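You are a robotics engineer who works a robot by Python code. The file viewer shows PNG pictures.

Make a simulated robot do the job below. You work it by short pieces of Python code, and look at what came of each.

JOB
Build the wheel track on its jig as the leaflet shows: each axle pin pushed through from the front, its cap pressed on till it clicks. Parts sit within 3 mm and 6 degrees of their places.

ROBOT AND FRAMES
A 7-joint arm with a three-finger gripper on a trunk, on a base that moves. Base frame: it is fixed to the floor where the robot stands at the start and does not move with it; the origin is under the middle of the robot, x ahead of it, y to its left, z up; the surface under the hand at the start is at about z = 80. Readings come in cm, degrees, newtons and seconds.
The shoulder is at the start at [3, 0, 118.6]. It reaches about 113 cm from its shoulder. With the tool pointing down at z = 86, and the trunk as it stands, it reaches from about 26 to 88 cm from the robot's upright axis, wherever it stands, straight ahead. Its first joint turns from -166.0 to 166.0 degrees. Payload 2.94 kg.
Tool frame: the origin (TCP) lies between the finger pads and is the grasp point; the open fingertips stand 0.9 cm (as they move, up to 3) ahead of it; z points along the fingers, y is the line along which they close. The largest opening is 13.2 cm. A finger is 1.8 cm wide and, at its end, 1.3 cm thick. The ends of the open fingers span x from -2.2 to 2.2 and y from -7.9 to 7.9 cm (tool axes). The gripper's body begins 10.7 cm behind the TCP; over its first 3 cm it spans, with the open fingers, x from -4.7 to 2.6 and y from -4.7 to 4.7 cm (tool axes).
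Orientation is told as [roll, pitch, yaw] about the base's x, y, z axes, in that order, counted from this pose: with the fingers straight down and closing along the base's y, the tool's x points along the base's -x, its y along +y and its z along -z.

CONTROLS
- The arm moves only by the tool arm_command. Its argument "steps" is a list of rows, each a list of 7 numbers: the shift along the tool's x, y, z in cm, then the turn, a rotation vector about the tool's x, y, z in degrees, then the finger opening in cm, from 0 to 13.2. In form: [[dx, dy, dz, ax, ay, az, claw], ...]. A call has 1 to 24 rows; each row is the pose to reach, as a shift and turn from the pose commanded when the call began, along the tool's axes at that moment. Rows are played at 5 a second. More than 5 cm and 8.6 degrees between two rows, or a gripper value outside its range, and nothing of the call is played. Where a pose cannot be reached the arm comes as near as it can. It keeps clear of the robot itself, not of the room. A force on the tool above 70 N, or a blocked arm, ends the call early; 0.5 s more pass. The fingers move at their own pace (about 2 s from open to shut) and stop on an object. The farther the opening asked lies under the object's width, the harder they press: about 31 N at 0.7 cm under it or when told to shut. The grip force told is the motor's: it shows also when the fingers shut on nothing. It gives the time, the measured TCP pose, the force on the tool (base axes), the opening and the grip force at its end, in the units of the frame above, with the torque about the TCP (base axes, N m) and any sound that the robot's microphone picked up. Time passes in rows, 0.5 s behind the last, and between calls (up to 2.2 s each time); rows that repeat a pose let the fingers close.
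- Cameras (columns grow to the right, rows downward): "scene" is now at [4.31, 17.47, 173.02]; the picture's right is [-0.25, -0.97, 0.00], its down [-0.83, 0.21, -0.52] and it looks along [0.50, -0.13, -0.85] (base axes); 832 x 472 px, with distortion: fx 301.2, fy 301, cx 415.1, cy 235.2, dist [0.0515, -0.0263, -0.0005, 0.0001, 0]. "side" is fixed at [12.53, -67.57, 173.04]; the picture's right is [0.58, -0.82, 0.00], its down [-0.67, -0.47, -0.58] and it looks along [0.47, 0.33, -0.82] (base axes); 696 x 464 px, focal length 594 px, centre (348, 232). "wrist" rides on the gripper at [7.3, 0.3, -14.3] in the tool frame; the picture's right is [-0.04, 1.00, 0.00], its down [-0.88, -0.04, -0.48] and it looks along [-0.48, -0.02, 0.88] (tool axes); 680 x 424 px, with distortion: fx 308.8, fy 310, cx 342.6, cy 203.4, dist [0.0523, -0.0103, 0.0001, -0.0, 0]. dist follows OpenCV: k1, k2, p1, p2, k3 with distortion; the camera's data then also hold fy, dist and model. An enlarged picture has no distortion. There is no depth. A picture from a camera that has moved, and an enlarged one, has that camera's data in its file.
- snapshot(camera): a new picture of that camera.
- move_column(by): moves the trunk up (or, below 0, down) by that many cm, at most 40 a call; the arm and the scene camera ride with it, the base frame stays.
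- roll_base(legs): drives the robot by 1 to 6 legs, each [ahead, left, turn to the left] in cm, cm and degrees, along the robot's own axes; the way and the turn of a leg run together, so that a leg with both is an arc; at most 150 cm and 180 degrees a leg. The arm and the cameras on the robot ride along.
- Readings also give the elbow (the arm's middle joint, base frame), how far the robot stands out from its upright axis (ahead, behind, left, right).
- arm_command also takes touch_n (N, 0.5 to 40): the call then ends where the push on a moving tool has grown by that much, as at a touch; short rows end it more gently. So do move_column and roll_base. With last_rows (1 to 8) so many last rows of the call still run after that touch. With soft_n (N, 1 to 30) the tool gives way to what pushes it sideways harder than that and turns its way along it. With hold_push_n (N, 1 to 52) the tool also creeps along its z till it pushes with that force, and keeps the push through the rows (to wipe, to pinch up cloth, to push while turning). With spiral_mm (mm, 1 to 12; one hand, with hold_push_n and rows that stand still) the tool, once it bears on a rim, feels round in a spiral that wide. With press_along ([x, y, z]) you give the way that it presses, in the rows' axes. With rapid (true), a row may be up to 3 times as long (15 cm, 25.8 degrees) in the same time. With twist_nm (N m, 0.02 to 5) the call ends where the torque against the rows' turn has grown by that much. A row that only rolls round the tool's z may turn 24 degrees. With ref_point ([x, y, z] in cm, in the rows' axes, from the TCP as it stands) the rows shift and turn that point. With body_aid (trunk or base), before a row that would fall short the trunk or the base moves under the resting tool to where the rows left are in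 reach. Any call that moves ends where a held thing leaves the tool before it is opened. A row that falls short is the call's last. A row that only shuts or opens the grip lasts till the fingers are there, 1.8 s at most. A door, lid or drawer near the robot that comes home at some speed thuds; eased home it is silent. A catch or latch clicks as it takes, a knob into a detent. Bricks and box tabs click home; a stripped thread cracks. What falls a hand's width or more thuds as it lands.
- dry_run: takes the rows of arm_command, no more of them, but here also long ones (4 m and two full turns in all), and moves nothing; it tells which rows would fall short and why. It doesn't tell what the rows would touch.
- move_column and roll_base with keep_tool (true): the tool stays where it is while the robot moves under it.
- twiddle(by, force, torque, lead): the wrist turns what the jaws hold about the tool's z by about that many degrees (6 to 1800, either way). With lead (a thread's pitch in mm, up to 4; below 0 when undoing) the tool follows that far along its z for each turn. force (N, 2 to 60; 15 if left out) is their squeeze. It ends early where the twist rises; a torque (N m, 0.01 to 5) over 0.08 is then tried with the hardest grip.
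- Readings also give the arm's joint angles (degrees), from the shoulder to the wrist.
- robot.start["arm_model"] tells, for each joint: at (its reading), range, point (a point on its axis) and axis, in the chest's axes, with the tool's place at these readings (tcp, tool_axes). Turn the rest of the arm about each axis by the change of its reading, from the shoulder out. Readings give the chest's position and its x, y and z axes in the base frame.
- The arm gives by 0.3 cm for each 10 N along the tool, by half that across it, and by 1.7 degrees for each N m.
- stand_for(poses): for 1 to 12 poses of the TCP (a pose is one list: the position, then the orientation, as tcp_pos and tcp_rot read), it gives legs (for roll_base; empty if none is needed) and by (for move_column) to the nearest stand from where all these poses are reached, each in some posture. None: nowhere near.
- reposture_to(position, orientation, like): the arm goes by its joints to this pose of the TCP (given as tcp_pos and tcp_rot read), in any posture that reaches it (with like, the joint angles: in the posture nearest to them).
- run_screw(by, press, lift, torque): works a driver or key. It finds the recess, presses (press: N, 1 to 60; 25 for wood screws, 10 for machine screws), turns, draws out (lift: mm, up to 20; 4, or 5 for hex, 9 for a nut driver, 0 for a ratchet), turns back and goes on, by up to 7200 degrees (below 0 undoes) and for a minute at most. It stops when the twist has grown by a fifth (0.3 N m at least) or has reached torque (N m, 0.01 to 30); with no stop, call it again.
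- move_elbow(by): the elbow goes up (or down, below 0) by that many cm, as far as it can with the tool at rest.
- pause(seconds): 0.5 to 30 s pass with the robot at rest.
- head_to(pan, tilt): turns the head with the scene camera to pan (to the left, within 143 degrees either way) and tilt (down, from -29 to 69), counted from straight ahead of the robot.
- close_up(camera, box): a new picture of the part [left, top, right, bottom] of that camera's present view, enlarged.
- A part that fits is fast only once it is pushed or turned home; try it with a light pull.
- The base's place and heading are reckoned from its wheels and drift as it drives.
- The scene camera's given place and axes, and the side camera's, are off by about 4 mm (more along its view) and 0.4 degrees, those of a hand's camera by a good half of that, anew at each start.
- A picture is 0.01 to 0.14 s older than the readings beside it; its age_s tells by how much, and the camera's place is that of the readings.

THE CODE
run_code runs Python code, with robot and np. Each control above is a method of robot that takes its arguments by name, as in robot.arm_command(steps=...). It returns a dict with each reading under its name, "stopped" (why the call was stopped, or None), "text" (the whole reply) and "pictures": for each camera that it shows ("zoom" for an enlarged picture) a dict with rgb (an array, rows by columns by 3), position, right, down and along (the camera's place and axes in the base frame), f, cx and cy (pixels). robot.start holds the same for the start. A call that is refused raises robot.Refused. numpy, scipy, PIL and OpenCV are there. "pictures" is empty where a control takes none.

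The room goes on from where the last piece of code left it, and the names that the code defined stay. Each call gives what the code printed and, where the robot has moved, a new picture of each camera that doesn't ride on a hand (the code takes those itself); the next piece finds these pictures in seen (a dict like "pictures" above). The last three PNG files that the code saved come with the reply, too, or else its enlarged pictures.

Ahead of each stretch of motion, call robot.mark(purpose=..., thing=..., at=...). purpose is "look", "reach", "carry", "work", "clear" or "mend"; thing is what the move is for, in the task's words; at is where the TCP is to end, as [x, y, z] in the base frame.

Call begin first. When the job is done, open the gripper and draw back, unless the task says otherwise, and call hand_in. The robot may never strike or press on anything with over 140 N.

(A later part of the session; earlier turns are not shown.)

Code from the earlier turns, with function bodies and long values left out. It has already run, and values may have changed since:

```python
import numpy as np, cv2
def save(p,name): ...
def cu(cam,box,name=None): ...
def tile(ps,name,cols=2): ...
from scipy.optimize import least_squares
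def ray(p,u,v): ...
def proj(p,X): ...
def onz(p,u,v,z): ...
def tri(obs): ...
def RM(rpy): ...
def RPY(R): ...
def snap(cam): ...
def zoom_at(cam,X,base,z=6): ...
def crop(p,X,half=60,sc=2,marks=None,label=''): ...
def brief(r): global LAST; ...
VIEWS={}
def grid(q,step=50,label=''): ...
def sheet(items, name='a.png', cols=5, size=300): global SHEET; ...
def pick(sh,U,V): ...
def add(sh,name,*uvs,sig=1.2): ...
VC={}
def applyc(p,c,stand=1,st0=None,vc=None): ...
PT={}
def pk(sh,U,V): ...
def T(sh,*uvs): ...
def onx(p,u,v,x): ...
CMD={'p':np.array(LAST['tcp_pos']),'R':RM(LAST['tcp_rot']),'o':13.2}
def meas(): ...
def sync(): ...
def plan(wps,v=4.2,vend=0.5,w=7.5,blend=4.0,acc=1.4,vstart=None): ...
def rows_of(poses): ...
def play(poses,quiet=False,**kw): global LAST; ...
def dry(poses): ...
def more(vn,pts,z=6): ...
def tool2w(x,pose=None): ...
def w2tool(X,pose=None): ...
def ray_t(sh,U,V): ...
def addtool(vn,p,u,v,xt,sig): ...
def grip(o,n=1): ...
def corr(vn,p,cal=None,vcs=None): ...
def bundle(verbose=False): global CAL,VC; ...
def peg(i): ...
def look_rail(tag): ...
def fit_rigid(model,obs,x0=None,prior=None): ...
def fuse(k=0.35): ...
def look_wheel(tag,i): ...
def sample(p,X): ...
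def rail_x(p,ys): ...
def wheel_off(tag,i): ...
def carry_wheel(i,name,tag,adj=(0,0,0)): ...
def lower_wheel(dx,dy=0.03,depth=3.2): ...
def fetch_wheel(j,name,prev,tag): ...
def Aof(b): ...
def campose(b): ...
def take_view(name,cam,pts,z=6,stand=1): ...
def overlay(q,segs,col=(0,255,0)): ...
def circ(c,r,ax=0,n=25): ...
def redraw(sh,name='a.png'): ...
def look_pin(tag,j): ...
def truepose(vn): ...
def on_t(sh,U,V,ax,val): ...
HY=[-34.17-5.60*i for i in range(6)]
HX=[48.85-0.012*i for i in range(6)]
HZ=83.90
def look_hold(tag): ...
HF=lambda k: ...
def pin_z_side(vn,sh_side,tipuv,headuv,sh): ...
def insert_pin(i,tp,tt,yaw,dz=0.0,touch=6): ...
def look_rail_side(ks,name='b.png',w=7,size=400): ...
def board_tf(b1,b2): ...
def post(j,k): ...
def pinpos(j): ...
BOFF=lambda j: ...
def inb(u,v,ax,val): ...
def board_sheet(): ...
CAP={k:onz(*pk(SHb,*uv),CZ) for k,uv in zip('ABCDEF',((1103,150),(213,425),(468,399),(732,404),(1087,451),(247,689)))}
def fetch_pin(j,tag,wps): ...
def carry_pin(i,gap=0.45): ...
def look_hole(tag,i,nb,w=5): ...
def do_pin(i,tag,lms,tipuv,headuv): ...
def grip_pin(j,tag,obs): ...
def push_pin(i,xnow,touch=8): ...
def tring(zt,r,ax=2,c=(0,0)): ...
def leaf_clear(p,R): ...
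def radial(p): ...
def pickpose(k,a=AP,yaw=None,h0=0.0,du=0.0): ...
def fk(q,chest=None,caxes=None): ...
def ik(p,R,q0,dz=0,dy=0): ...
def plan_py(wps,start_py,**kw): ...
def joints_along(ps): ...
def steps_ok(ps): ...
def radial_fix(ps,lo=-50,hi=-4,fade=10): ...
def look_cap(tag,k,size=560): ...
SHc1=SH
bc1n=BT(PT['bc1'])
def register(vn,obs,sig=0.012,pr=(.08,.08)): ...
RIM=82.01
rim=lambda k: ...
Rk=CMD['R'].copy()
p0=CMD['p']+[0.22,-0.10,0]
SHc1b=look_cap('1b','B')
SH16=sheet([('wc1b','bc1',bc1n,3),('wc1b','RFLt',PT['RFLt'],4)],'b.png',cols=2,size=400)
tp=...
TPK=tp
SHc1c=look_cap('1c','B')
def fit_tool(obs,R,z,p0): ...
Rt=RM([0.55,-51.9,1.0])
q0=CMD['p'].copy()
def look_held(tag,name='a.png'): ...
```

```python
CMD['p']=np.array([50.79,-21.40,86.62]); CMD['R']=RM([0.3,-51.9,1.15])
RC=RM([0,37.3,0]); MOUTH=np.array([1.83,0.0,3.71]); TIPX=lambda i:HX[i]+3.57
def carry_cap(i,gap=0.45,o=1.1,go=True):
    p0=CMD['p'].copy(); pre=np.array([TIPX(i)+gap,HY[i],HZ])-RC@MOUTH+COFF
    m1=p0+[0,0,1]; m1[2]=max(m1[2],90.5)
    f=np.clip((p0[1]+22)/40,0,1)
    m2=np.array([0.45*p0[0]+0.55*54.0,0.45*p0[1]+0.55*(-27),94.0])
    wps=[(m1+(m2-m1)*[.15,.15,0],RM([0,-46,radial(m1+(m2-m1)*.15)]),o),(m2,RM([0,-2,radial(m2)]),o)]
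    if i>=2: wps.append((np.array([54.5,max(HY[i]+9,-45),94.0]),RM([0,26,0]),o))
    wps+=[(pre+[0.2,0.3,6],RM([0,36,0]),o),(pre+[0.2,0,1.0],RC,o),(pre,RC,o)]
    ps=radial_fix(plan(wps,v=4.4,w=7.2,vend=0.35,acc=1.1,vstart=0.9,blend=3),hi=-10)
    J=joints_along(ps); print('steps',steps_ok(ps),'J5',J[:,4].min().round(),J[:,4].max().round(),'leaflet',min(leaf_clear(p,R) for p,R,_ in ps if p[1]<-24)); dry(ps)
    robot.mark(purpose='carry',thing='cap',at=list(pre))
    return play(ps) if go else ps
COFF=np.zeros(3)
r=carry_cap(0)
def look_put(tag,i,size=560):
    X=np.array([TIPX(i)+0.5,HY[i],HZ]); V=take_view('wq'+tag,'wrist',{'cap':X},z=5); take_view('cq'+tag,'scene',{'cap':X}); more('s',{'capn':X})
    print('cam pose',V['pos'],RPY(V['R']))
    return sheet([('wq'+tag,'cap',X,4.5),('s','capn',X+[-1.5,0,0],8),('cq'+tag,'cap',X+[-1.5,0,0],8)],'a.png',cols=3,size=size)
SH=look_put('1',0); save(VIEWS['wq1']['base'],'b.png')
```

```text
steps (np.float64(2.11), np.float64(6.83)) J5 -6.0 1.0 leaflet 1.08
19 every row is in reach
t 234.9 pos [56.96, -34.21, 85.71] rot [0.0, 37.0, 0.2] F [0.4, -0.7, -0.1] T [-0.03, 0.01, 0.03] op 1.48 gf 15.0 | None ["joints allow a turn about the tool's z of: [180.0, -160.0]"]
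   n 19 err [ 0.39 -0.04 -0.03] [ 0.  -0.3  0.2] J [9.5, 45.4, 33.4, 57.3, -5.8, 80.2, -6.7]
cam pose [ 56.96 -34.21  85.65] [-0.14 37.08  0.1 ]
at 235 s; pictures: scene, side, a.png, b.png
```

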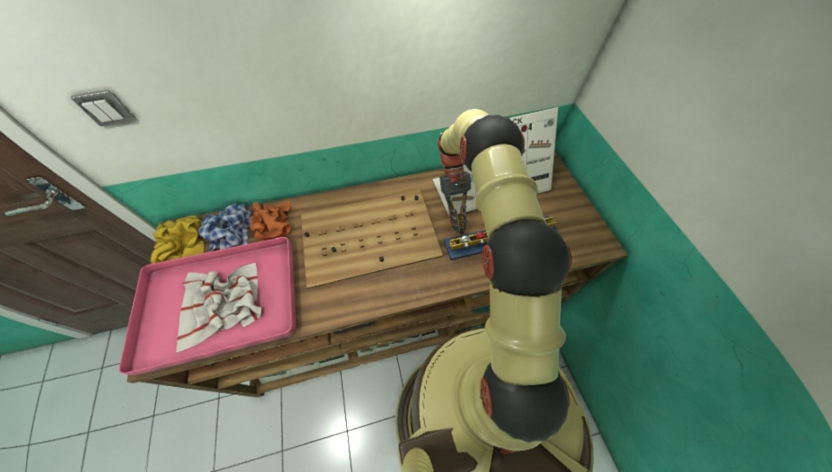

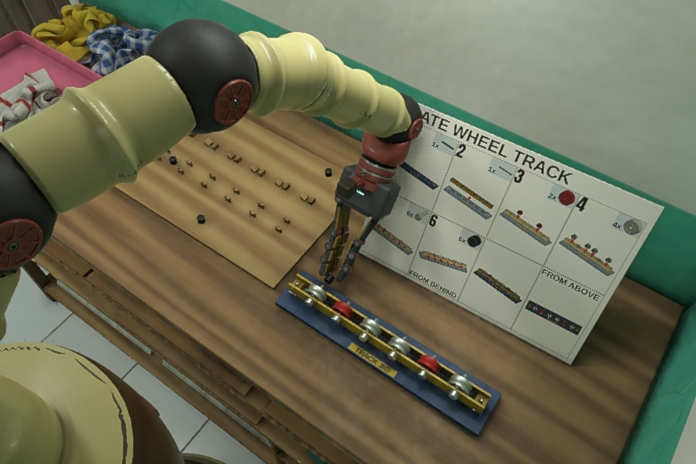

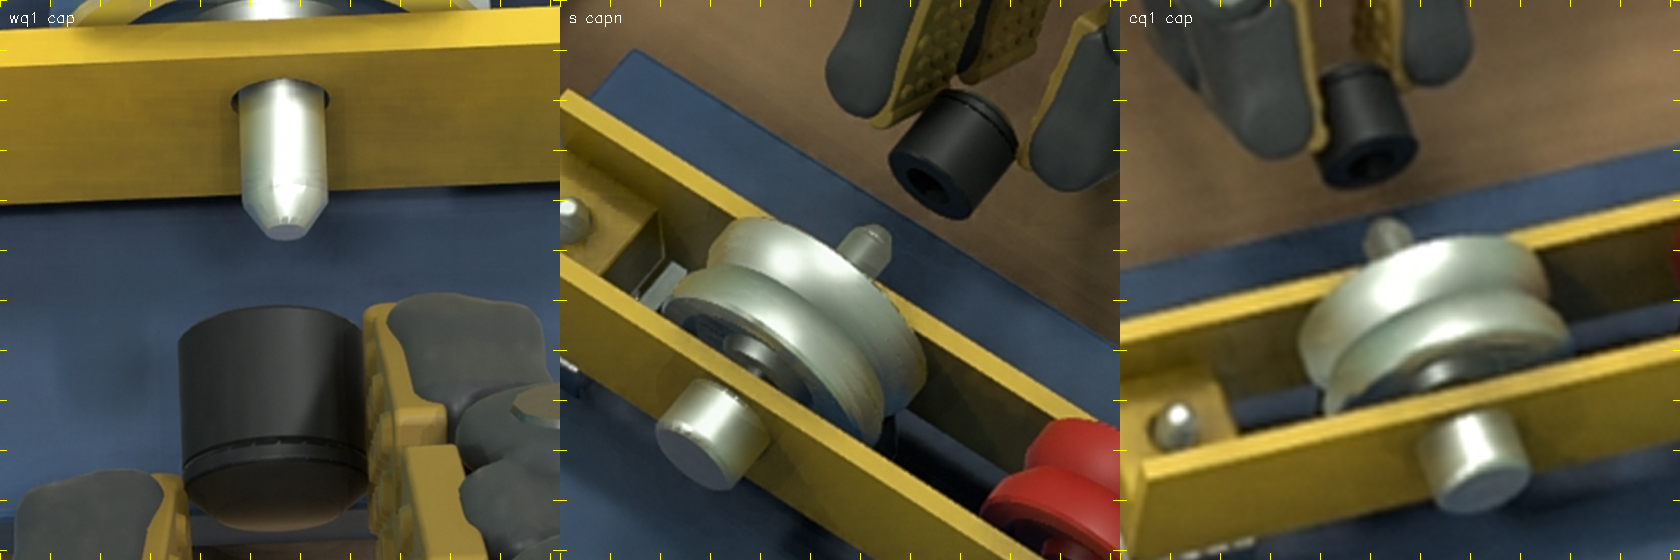

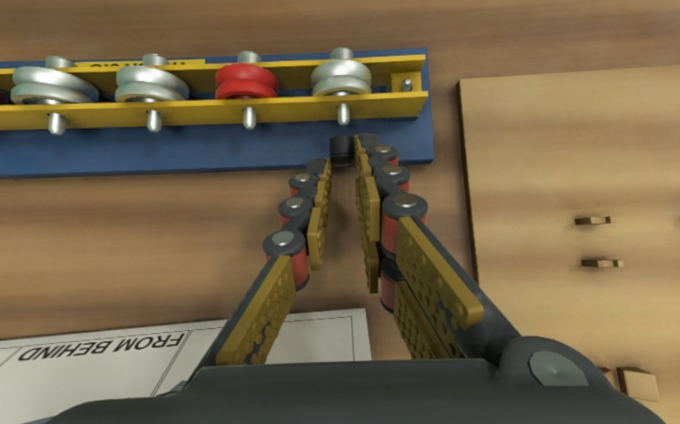

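```python
SHq=SH
HB=lambda i:HF(i)+[2.49,0,0]
def cap_offset(tag,i,sh,hole,tip,mouth_w,rim_w,mouth_s):
    tp=register('wq'+tag,[(HB(i),(sh,*hole))],sig=0.005,pr=(.1,.05))
    tipX=onz(*pk(sh,*tip),HZ-0.06); M,e=T(sh,mouth_w,mouth_s)
    rimX=onz(*pk(sh,*rim_w),M[2])
    print('true',tp[0],RPY(tp[1]),'true-cmd',tp[0]-CMD['p']); print('tip',tipX,'mouth',M,e,'in tool',w2tool(M,tp),'by model',tool2w(MOUTH,tp),'rim',rimX,'yaw',np.degrees(np.arctan2(*(rimX-M)[1::-1])).round(1))
    return tp,tipX,M
tp,tipX,M=cap_offset('1',0,SHq,(281,101),(286,232),(271.5,343),(275.5,480),(929,184))
q=dict(SHq[1],rgb=SHq[1]['rgb'].copy()); overlay(q,[circ(M,.72),circ(M+[1.28,0,0],.745),circ(M,.37),circ(tipX,.15),circ(tipX-[.32,0,0],.335)])
q2=dict(SHq[0],rgb=SHq[0]['rgb'].copy()); overlay(q2,[circ(M,.72),circ(M+[1.28,0,0],.745),circ(tipX,.15),circ(tipX-[.32,0,0],.335)])
tile([cv2.resize(q['rgb'][60:300,250:490],(560,560),interpolation=cv2.INTER_CUBIC),q2['rgb']],'a.png')
```

```text
reg [-0.05 -0.06  0.02 -0.    0.    0.  ] res [0.]
true [ 56.92 -34.27  85.67] [-0.14 37.08  0.1 ] true-cmd [ 0.34 -0.1  -0.07]
tip [ 52.44 -34.17  83.84] mouth [ 53.41 -34.3   83.96] [0.01, 0.01] in tool [ 1.77 -0.02  3.48] by model [ 53.22 -34.29  83.81] rim [ 54.54 -34.32  83.96] yaw -0.8
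at 235 s; pictures: a.png
```

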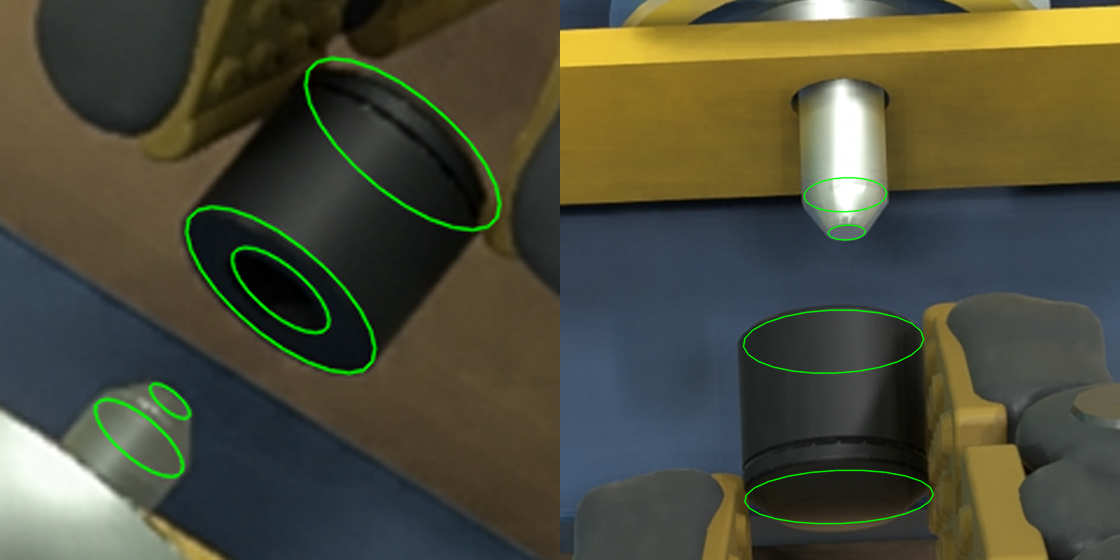

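```python
robot.mark(purpose='work',thing='cap',at=[55.2,-34.15,85.6])
p0=CMD['p']+[0,0.13,-0.05]
r=play([(p0+[-x,0,0],RC,1.1) for x in (0.25,0.55,0.8,1.0,1.2,1.4,1.55)],touch_n=4)
SH=look_put('1b',0)
```

```text
t 236.6 pos [55.21, -34.04, 85.71] rot [0.0, 37.0, 0.2] F [-0.2, 0.0, 0.3] T [-0.01, 0.0, 0.06] op 1.48 gf 15.0 | None ["joints allow a turn about the tool's z of: [170.0, -160.0]"]
   n 7 err [0.19 0.   0.02] [ 0.  -0.3  0.2] J [9.7, 43.1, 35.0, 59.9, -5.9, 78.3, -6.6]
cam pose [ 55.47 -34.16  85.66] [-0.1  36.96  0.22]
at 237 s; pictures: scene, side, a.png
```

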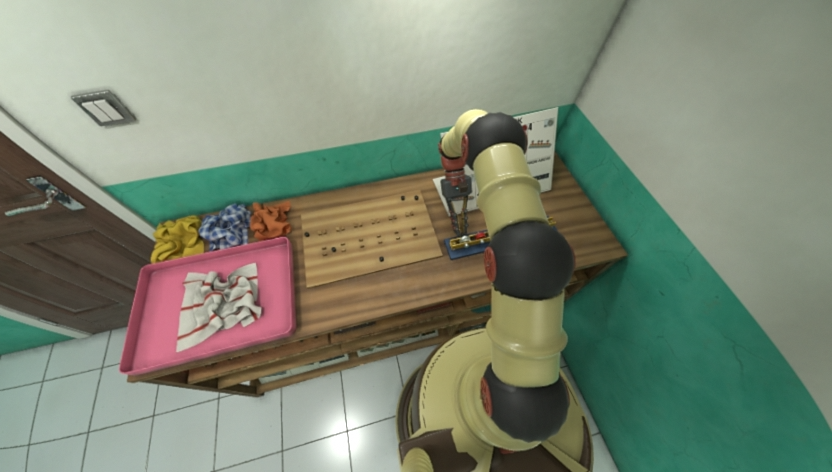

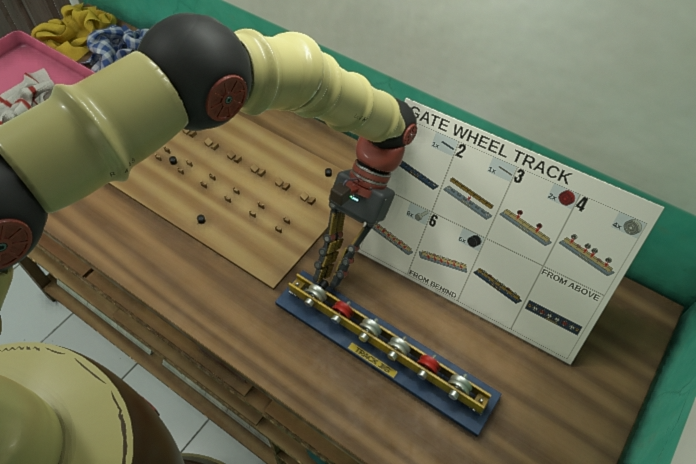

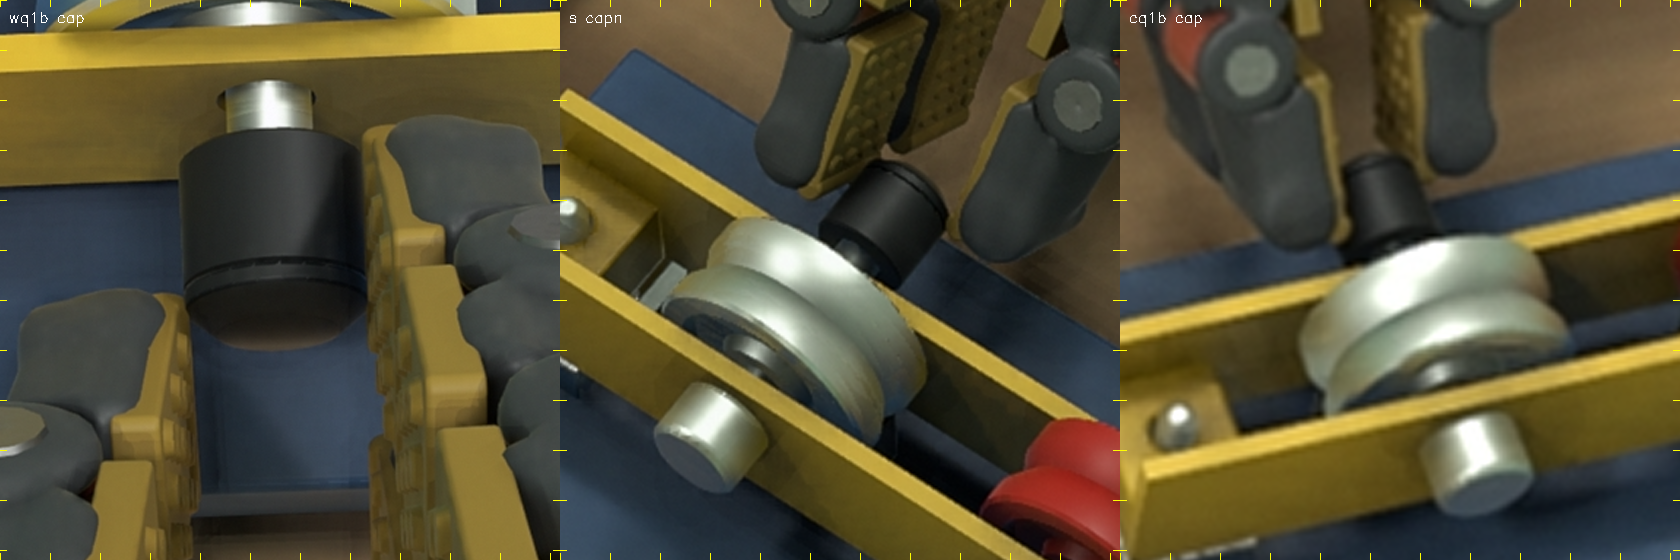

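```python
p0=CMD['p'].copy()
r=play([(p0+[-x,0,0],RC,1.1) for x in (0.12,0.25,0.38)],touch_n=4)
SH=look_put('1c',0)
```

```text
t 237.6 pos [54.95, -34.16, 85.63] rot [0.0, 37.0, 0.2] F [0.0, 0.3, 0.4] T [-0.02, 0.02, 0.01] op 1.48 gf 14.9 | None ["joints allow a turn about the tool's z of: [170.0, -160.0]"]
   n 3 err [ 0.31 -0.12 -0.06] [ 0.  -0.3  0.2] J [9.7, 42.5, 35.4, 60.6, -6.0, 77.8, -6.6]
cam pose [ 55.02 -34.02  85.59] [-0.04 37.02  0.24]
at 238 s; pictures: scene, side, a.png
```

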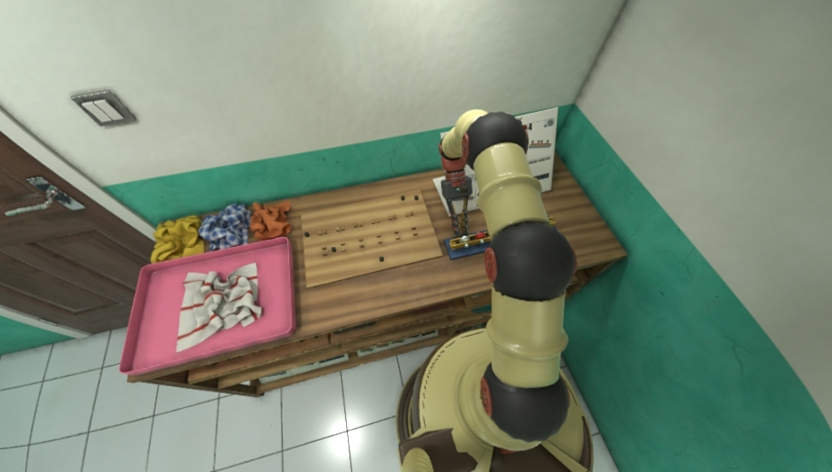

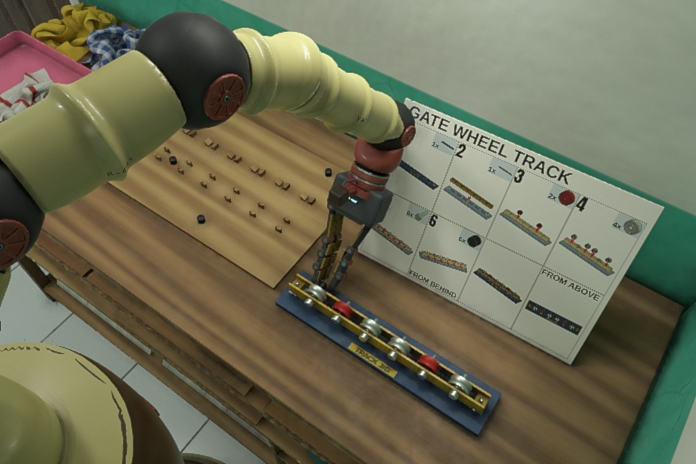

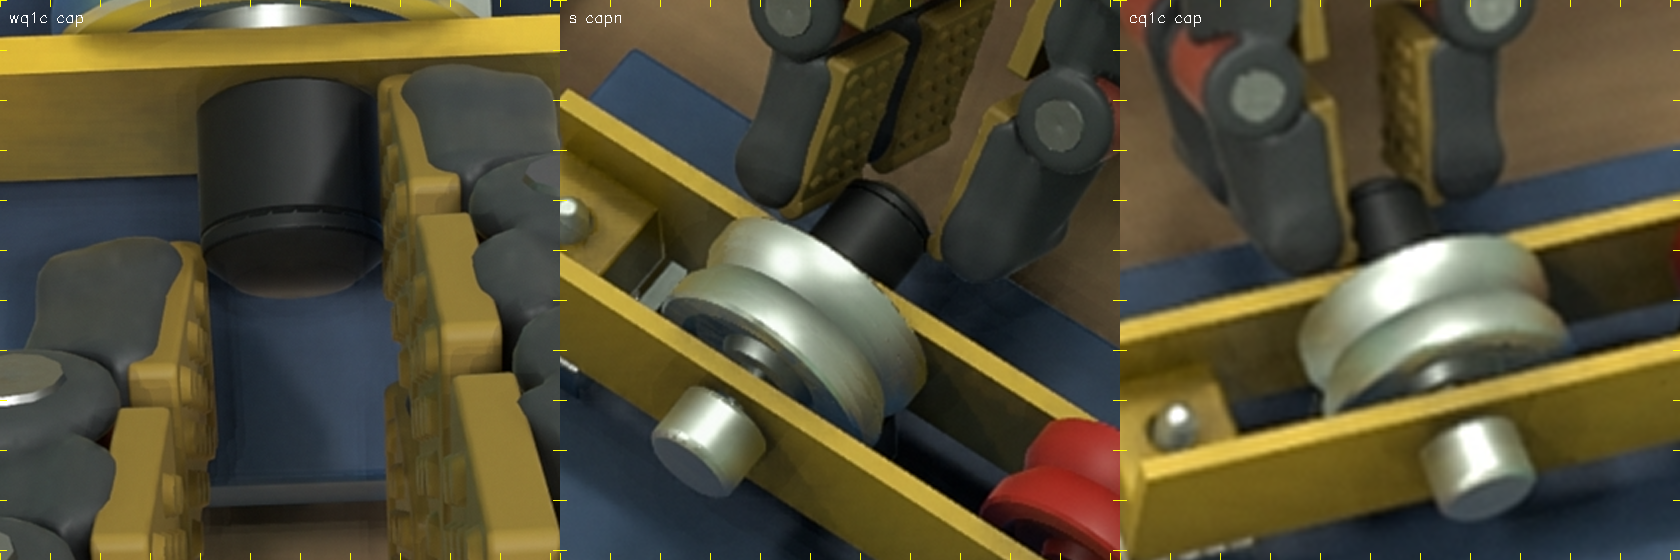

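```python
def cap_edges(q,rimX,axis):
    """left/right silhouette of a cap in a wrist crop; returns mid ray and angular width"""
    pc=corr(q['view'],q); o=pc['position']; out=[]
    for t in (0.45,0.6,0.75,0.9):
        X=rimX+axis*t; n=np.cross(axis,X-o); n/=np.linalg.norm(n); s=np.arange(-1.1,1.1,.004)
        pr=np.mean([sample(pc,X+axis*d+s[:,None]*n) for d in (-.05,0,.05)],0).sum(1); g=np.gradient(np.convolve(pr,np.ones(5)/5,'same')); g[:8]=0; g[-8:]=0
        dark=np.where(pr<(np.percentile(pr,20)+0.35*(np.percentile(pr,90)-np.percentile(pr,20))))[0]
        runs=np.split(dark,np.where(np.diff(dark)>1)[0]+1); run=max(runs,key=len)
        def ref(i,sg):
            w=np.arange(max(i-7,0),min(i+8,len(s))); gg=np.clip(sg*g[w],0,None)**2; return (s[w]*gg).sum()/gg.sum()
        a,b=ref(run[0],-1),ref(run[-1],1); out.append((a,b))
    out=np.array(out); return np.median(out.mean(1)),np.median(out[:,1]-out[:,0]),n
print('width at first pick (reg. pose, to be scaled)',cap_edges(SHc1[0],rim('B'),np.array([0,0,-1.]))[:2],cap_edges(SHc1b[0],rim('B'),np.array([0,0,-1.]))[:2])
def goto_cap(k,prev_i,o=2.3):
    p0=CMD['p'].copy(); Rc=CMD['R'].copy()
    robot.mark(purpose='clear',thing='cap',at=list(p0+[0.6,0,5]))
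    play([(p0,Rc,o)],quiet=True)
    p,R=pickpose(k,h0=0.65,du=0.03); p=p+POFF
    m2=np.array([0.45*p[0]+0.55*54.0,0.45*p[1]+0.55*(-27),94.0]); m1=p.copy(); m1[2]=90.5; m1=m1+(m2-m1)*[.15,.15,0]
    wps=[(p0+[0.7,0,1.2],Rc,o),(p0+[1.0,0.3,6],RM([0,35,0]),o)]
    if prev_i>=2: wps.append((np.array([54.5,max(HY[prev_i]+9,-45),94.0]),RM([0,26,0]),o))
    wps+=[(m2,RM([0,-2,radial(m2)]),o),(m1,RM([0,-46,radial(m1)]),o),(p+[0,0,2.0],R,o),(p,R,o)]
    ps=radial_fix(plan(wps,v=4.6,w=7.4,vend=0.4,acc=1.3,vstart=0.8,blend=3),hi=-10)
    J=joints_along(ps); print('steps',steps_ok(ps),'J5',J[:,4].min().round(),J[:,4].max().round(),'leaflet',min(leaf_clear(a,b) for a,b,_ in ps if a[1]<-24)); dry(ps)
    robot.mark(purpose='reach',thing='cap',at=list(p-[0,0,0.5]))
    return play(ps)
POFF=np.zeros(3)
r=goto_cap('A',0)
SH=look_cap('2','A'); SHs=look_rail_side([0])
```

```text
width at first pick (reg. pose, to be scaled) (np.float64(0.06235129908507134), np.float64(1.4964216724413055)) (np.float64(0.015852499537457237), np.float64(1.5061686127418448))
steps (np.float64(3.11), np.float64(6.96)) J5 -6.0 2.0 leaflet 2.71
19 every row is in reach
t 242.9 pos [50.25, -5.83, 84.9] rot [0.1, -52.2, 19.7] F [-0.5, -0.9, 0.0] T [0.02, 0.06, 0.04] op 2.33 gf 0.1 | None ["joints allow a turn about the tool's z of: [170.0, -170.0]"]
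   n 19 err [ 0.11  0.02 -0.01] [ 0.13 -0.17  0.25] J [-19.3, -4.4, 80.9, 98.7, -0.4, -47.5, 0.1]
cam pose [50.32 -5.72 84.93] [ -0.1  -52.06  19.82]
at 243 s; pictures: scene, side, a.png, b.png
```

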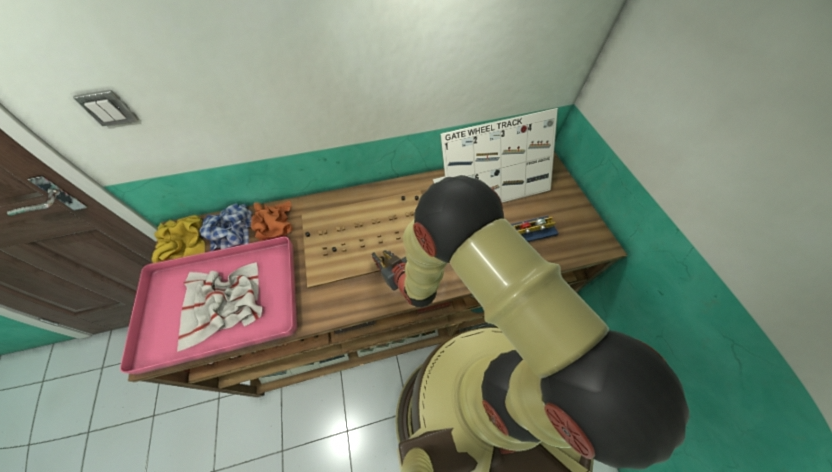

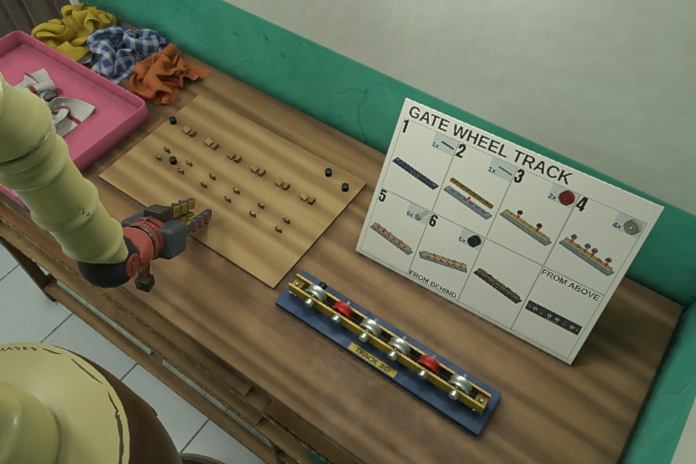

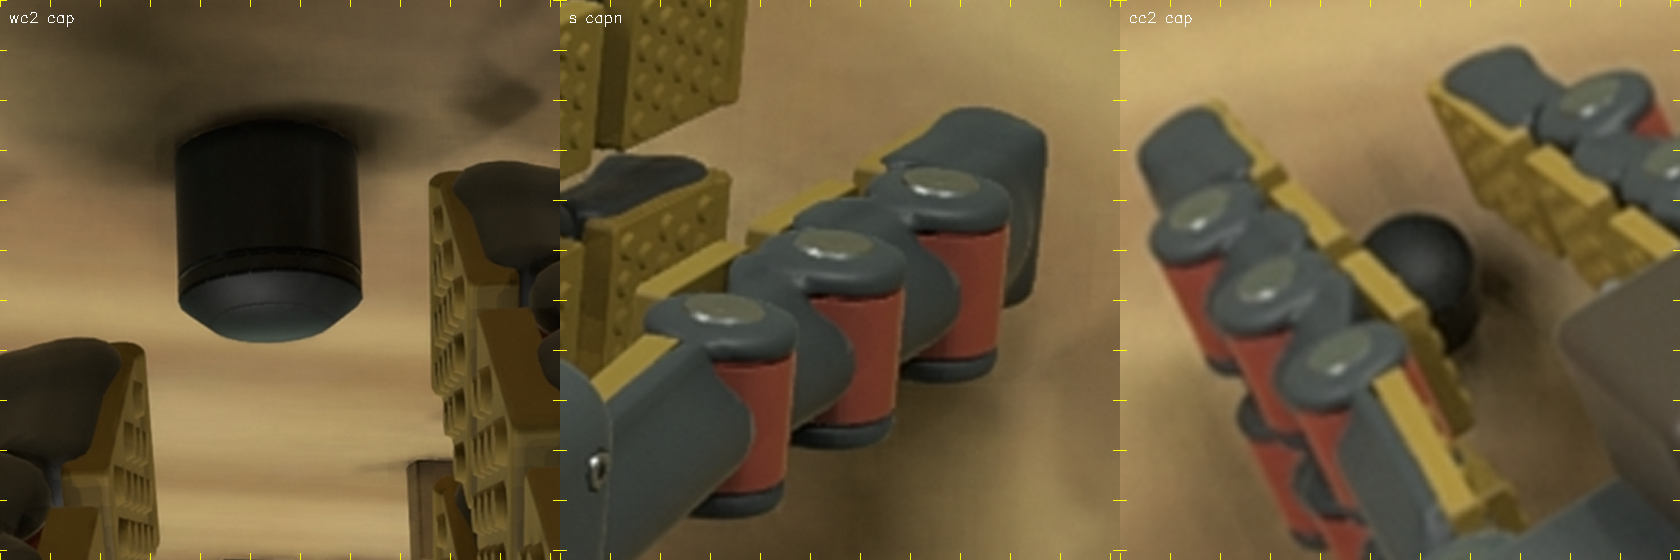

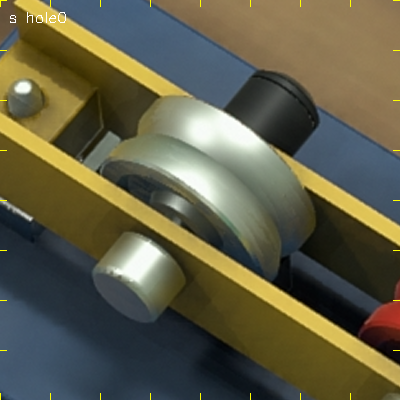

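```python
RIMT=np.array([0.825,-0.02,2.92])   # where the rim's centre sat in the first, good grip
def cap_locate(tag,k,sh,rim_uv,side_obs=None):
    V=VIEWS['wc'+tag]; VC.pop('wc'+tag,None); p,R=V['pos'],V['R']
    o,d=ray(*pk(sh,*rim_uv)); X=o+d*((rim(k)-o)@d)
    mid,w,n=cap_edges(sh[0],X,np.array([0,0,-1.])); X=o+(X+n*mid-o)*1.494/w
    u=R[:,2].copy(); u[2]=0; u/=np.linalg.norm(u); v=np.cross([0,0,1],u)
    rel_size=X-p; rel_read=rim(k)-(V['pos']+V['rpos'])/2
    z=RIM-rel_size[2]; est=[rel_size@u]; print('depth by size',round(rel_size@u,2),'by readings',round(rel_read@u,2),'width',round(w,3))
    if side_obs:
        xy,e=fit_tool([(xt,(sh,U,W)) for xt,U,W in side_obs],R,z,p); s=(rim(k)[:2]-xy)@u[:2]; print('by side',round(s,2),e); est.append(s)
    else: est.append(rel_read@u+0.12)
    dep=np.mean(est); X=o+d*(((p-o)@u+dep)/(d@u))+n*mid; rel=X-p
    want=R@RIMT; corr_=(rel-want); print('rel',rel,'move u,v,z',round(corr_@u,2),round(corr_@v,2),round(corr_[2],2))
    return corr_,u,v,rim(k)-rel
def pinch_cap(corr_,u,v,ptrue,du=0.04):
    Rk=CMD['R'].copy(); sh=u*(corr_@u+du)+v*(corr_@v); h=-corr_[2]; p0=CMD['p']+sh
    zs=[z for z in (h-0.42,h-0.24,h-0.12) if z>0.02]+[h-0.04,h+0.03,h+0.10,h+0.17,h+0.24,h+0.31]
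    r=play([(p0+[0,0,-z],Rk,2.3) for z in zs],touch_n=3.5); assert r['stopped']
    CMD['p']=ptrue+sh+[0,0,-h-0.04]; CMD['R']=Rk
    r=grip(1.1,1); assert 1.4<r['opening']<1.56 and r['gripper_force']>8
res=cap_locate('2','A',SH,(270.5,300),[((-.4,1.14,2.96),738,101),((.4,1.14,2.96),729,172)])
pinch_cap(*res)
SHk=look_held('2')
```

```text
depth by size 1.71 by readings 1.56 width 1.48
by side 1.7 [0.01 0.01]
rel [ 1.66  0.43 -2.83] move u,v,z -0.09 -0.14 -0.38
t 244.9 pos [50.22, -6.04, 84.44] rot [0.1, -51.9, 19.7] F [-1.0, -0.3, 0.4] T [0.02, -0.02, -0.02] op 2.33 gf 0.2 | stopped in row 8: the force on the tool changed by as much as was asked; the commanded pose now lies on the row's line, as far along as the tool got ["joints allow a turn about the tool's z of: [170.0, -170.0]", "stopped in row 8: the force on the tool changed by as much as was asked; the commanded pose now lies on the row's line, as far along as the tool got"]
   n 8 err [ 0.08 -0.05  0.22] [0.02 0.11 0.25] J [-19.0, -3.8, 81.2, 98.1, -0.8, -47.7, 0.2]
t 246.9 pos [50.46, -6.1, 84.58] rot [0.0, -51.9, 19.9] F [-0.4, -0.6, -0.4] T [0.04, -0.01, 0.0] op 1.46 gf 15.5 | None ['mean force: [-0.28, 0.11, 0.66]', "joints allow a turn about the tool's z of: [170.0, -170.0]"]
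   n 1 err [ 0.36 -0.25  0.16] [-0.03  0.09  0.37] J [-18.8, -3.8, 81.1, 98.1, -1.1, -47.5, 0.2]
at 247 s; pictures: scene, side, a.png
```

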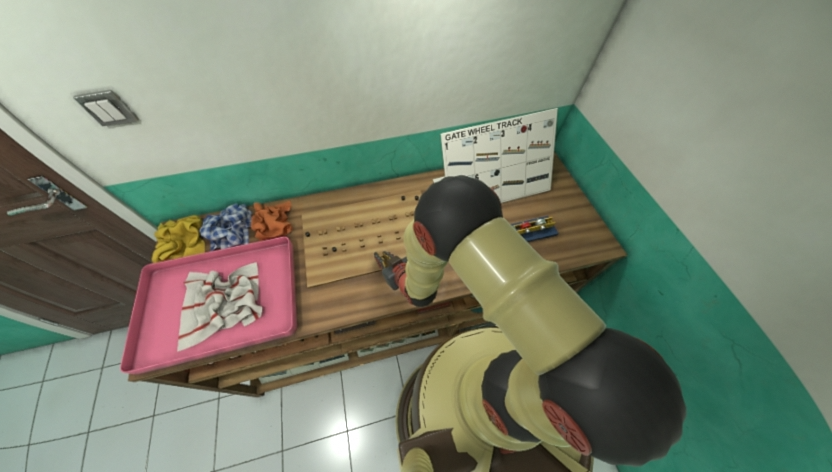

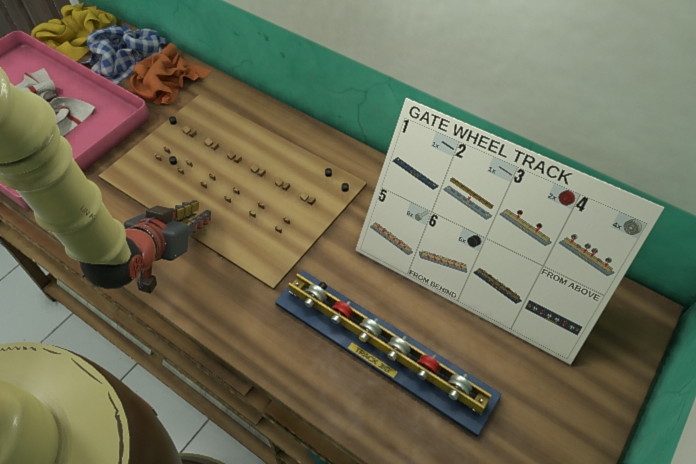

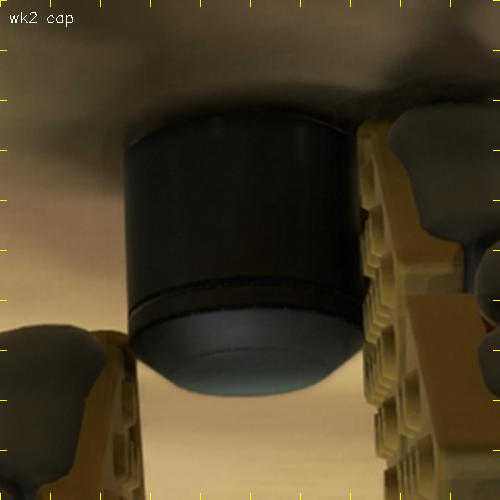

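```python
COFF=np.array([-0.35,0.12,-0.02]); CMD['R']=RM([0.05,-52,19.75])
r=carry_cap(1)
SH=look_put('2',1)
```

```text
steps (np.float64(3.93), np.float64(6.77)) J5 -8.0 1.0 leaflet 1.6
20 every row is in reach
t 251.8 pos [56.35, -39.74, 85.74] rot [0.1, 37.1, -0.1] F [0.0, -0.2, 0.3] T [0.01, 0.0, 0.02] op 1.46 gf 15.8 | None ["joints allow a turn about the tool's z of: [180.0, -160.0]"]
   n 20 err [ 0.14 -0.09  0.02] [ 0.08 -0.2  -0.16] J [14.1, 48.0, 29.9, 58.0, -8.3, 80.2, -9.8]
cam pose [ 56.53 -39.75  85.85] [ 0.04 37.12 -0.07]
at 252 s; pictures: scene, side, a.png
```

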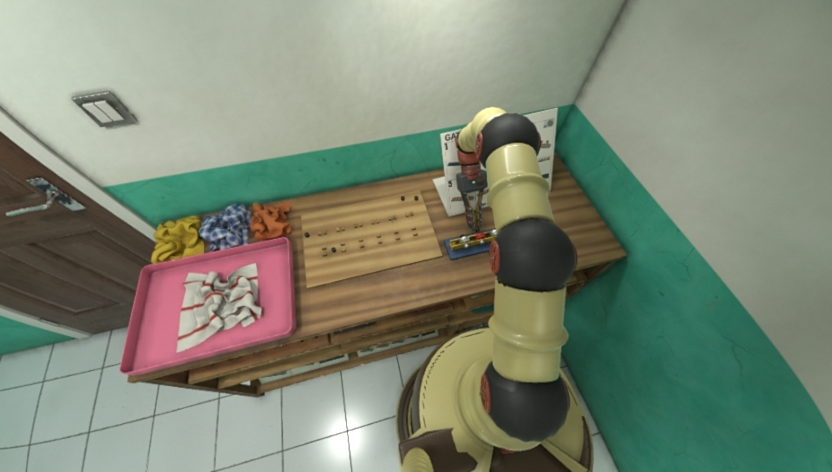

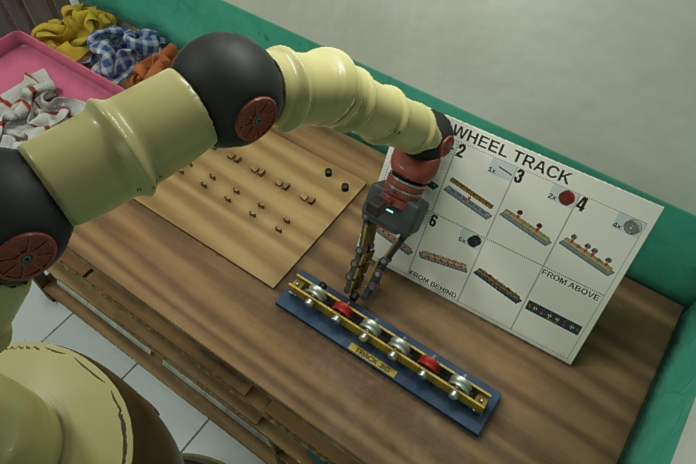

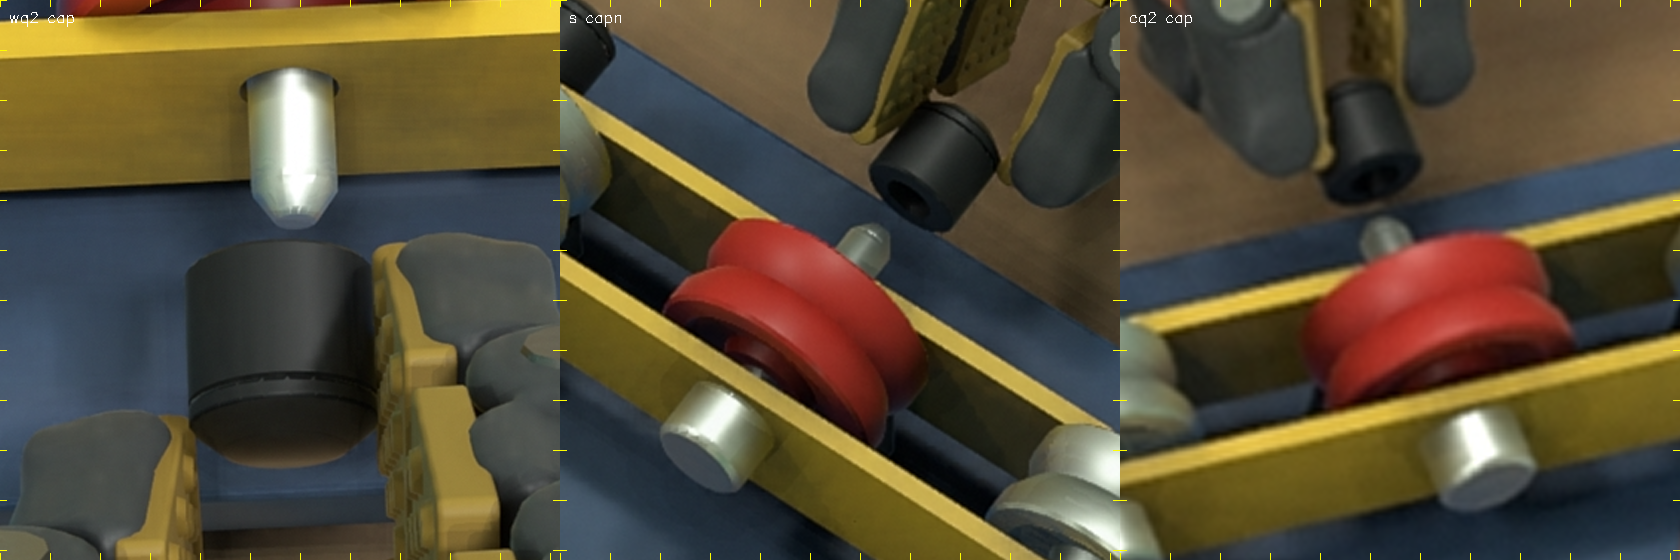

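```python
def put_cap(tag,i,hole,tip,mouth_w,rim_w,mouth_s):
    tp,tipX,M=cap_offset(tag,i,SH,hole,tip,mouth_w,rim_w,mouth_s)
    sh=np.array([0,tipX[1]-M[1],83.91-M[2]]); trav=M[0]-(HX[i]+2.62); gap=M[0]-0.03-tipX[0]; print('shift',sh,'gap',round(gap,2),'travel',round(trav,2))
    assert np.abs(sh).max()<0.5 and gap>0.08
    robot.mark(purpose='work',thing='cap',at=list(tp[0]+sh-[trav,0,0]))
    p0=CMD['p']+sh; xs=[max(gap-0.35,0)*0.5,max(gap-0.15,0.03)]; xs+=list(np.linspace(xs[-1],trav,7)[1:])
    r=play([(p0+[-x,0,0],RC,1.1) for x in xs],touch_n=4)
    X=np.array([TIPX(i)-1.0,HY[i],HZ]); V=take_view('wr'+tag,'wrist',{'cap':X+[0.8,0,0]},z=5); more('s',{'capn':X})
    return sheet([('wr'+tag,'cap',X+[0.8,0,0],4.5),('s','capn',X,8)],'a.png',cols=2,size=420)
SHr=put_cap('2',1,(290,90),(295,221),(280,276),(283,416),(908,196))
```

```text
reg [ 0.02 -0.14 -0.01 -0.   -0.    0.  ] res [0.]
true [ 56.55 -39.89  85.84] [ 0.04 37.12 -0.07] true-cmd [ 0.34 -0.24  0.12]
tip [ 52.42 -39.77  83.84] mouth [ 52.98 -39.88  84.15] [0.03, 0.03] in tool [ 1.83 -0.    3.51] by model [ 52.86 -39.88  83.99] rim [ 54.14 -39.93  84.15] yaw -2.2
shift [ 0.    0.11 -0.24] gap 0.53 travel 1.52
t 253.9 pos [54.9, -39.77, 85.52] rot [0.2, 37.1, -0.1] F [0.0, 0.5, -0.6] T [-0.03, 0.02, 0.04] op 1.46 gf 16.1 | None ["joints allow a turn about the tool's z of: [180.0, -160.0]"]
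   n 8 err [ 0.21 -0.23  0.03] [ 0.16 -0.2  -0.22] J [14.3, 45.8, 31.5, 60.6, -8.5, 78.2, -9.7]
at 254 s; pictures: scene, side, a.png
```

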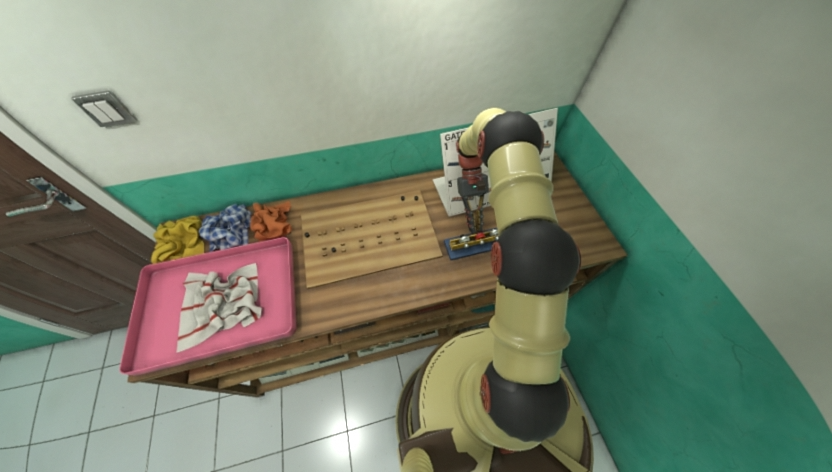

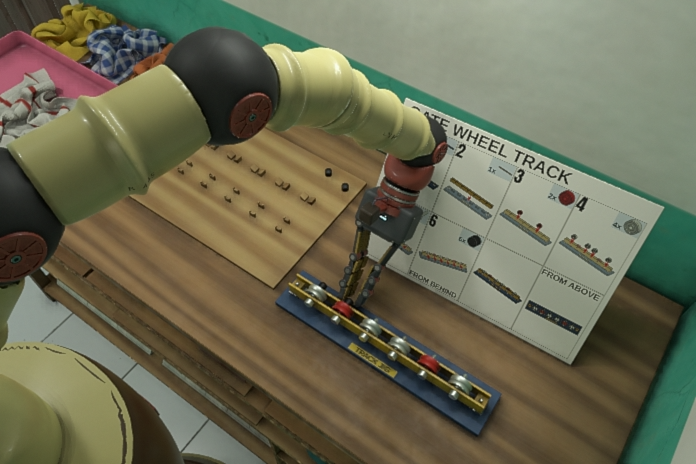

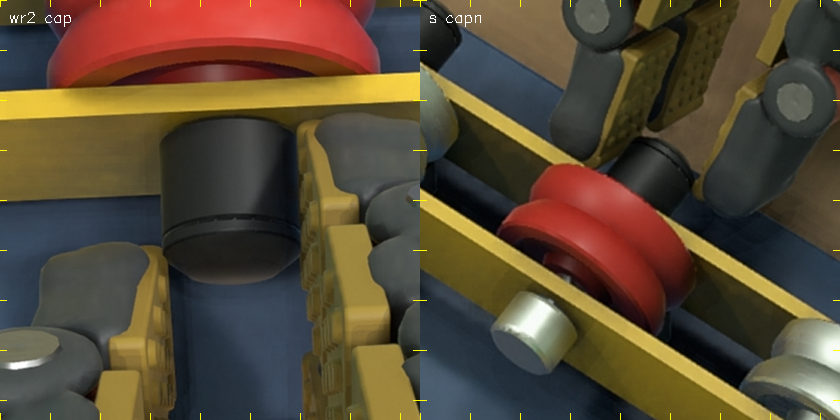

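```python
POFF=np.array([-0.05,0.0,-0.05])
r=goto_cap('C',1)
SH=look_cap('3','C'); SHs=look_rail_side([1])
```

```text
steps (np.float64(3.07), np.float64(7.31)) J5 -9.0 2.0 leaflet 2.79
18 every row is in reach
t 259.4 pos [72.5, -23.48, 85.02] rot [-0.2, -52.0, -0.7] F [-0.8, -0.5, 0.1] T [0.03, -0.01, -0.01] op 2.33 gf 0.0 | None ["joints allow a turn about the tool's z of: [170.0, -170.0]"]
   n 18 err [ 0.15 -0.18  0.16] [-0.12  0.   -0.2 ] J [0.8, 19.2, 61.9, 79.2, 0.1, -32.7, -0.1]
cam pose [ 72.63 -23.39  84.87] [ -0.34 -52.1   -0.58]
at 259 s; pictures: scene, side, a.png, b.png
```

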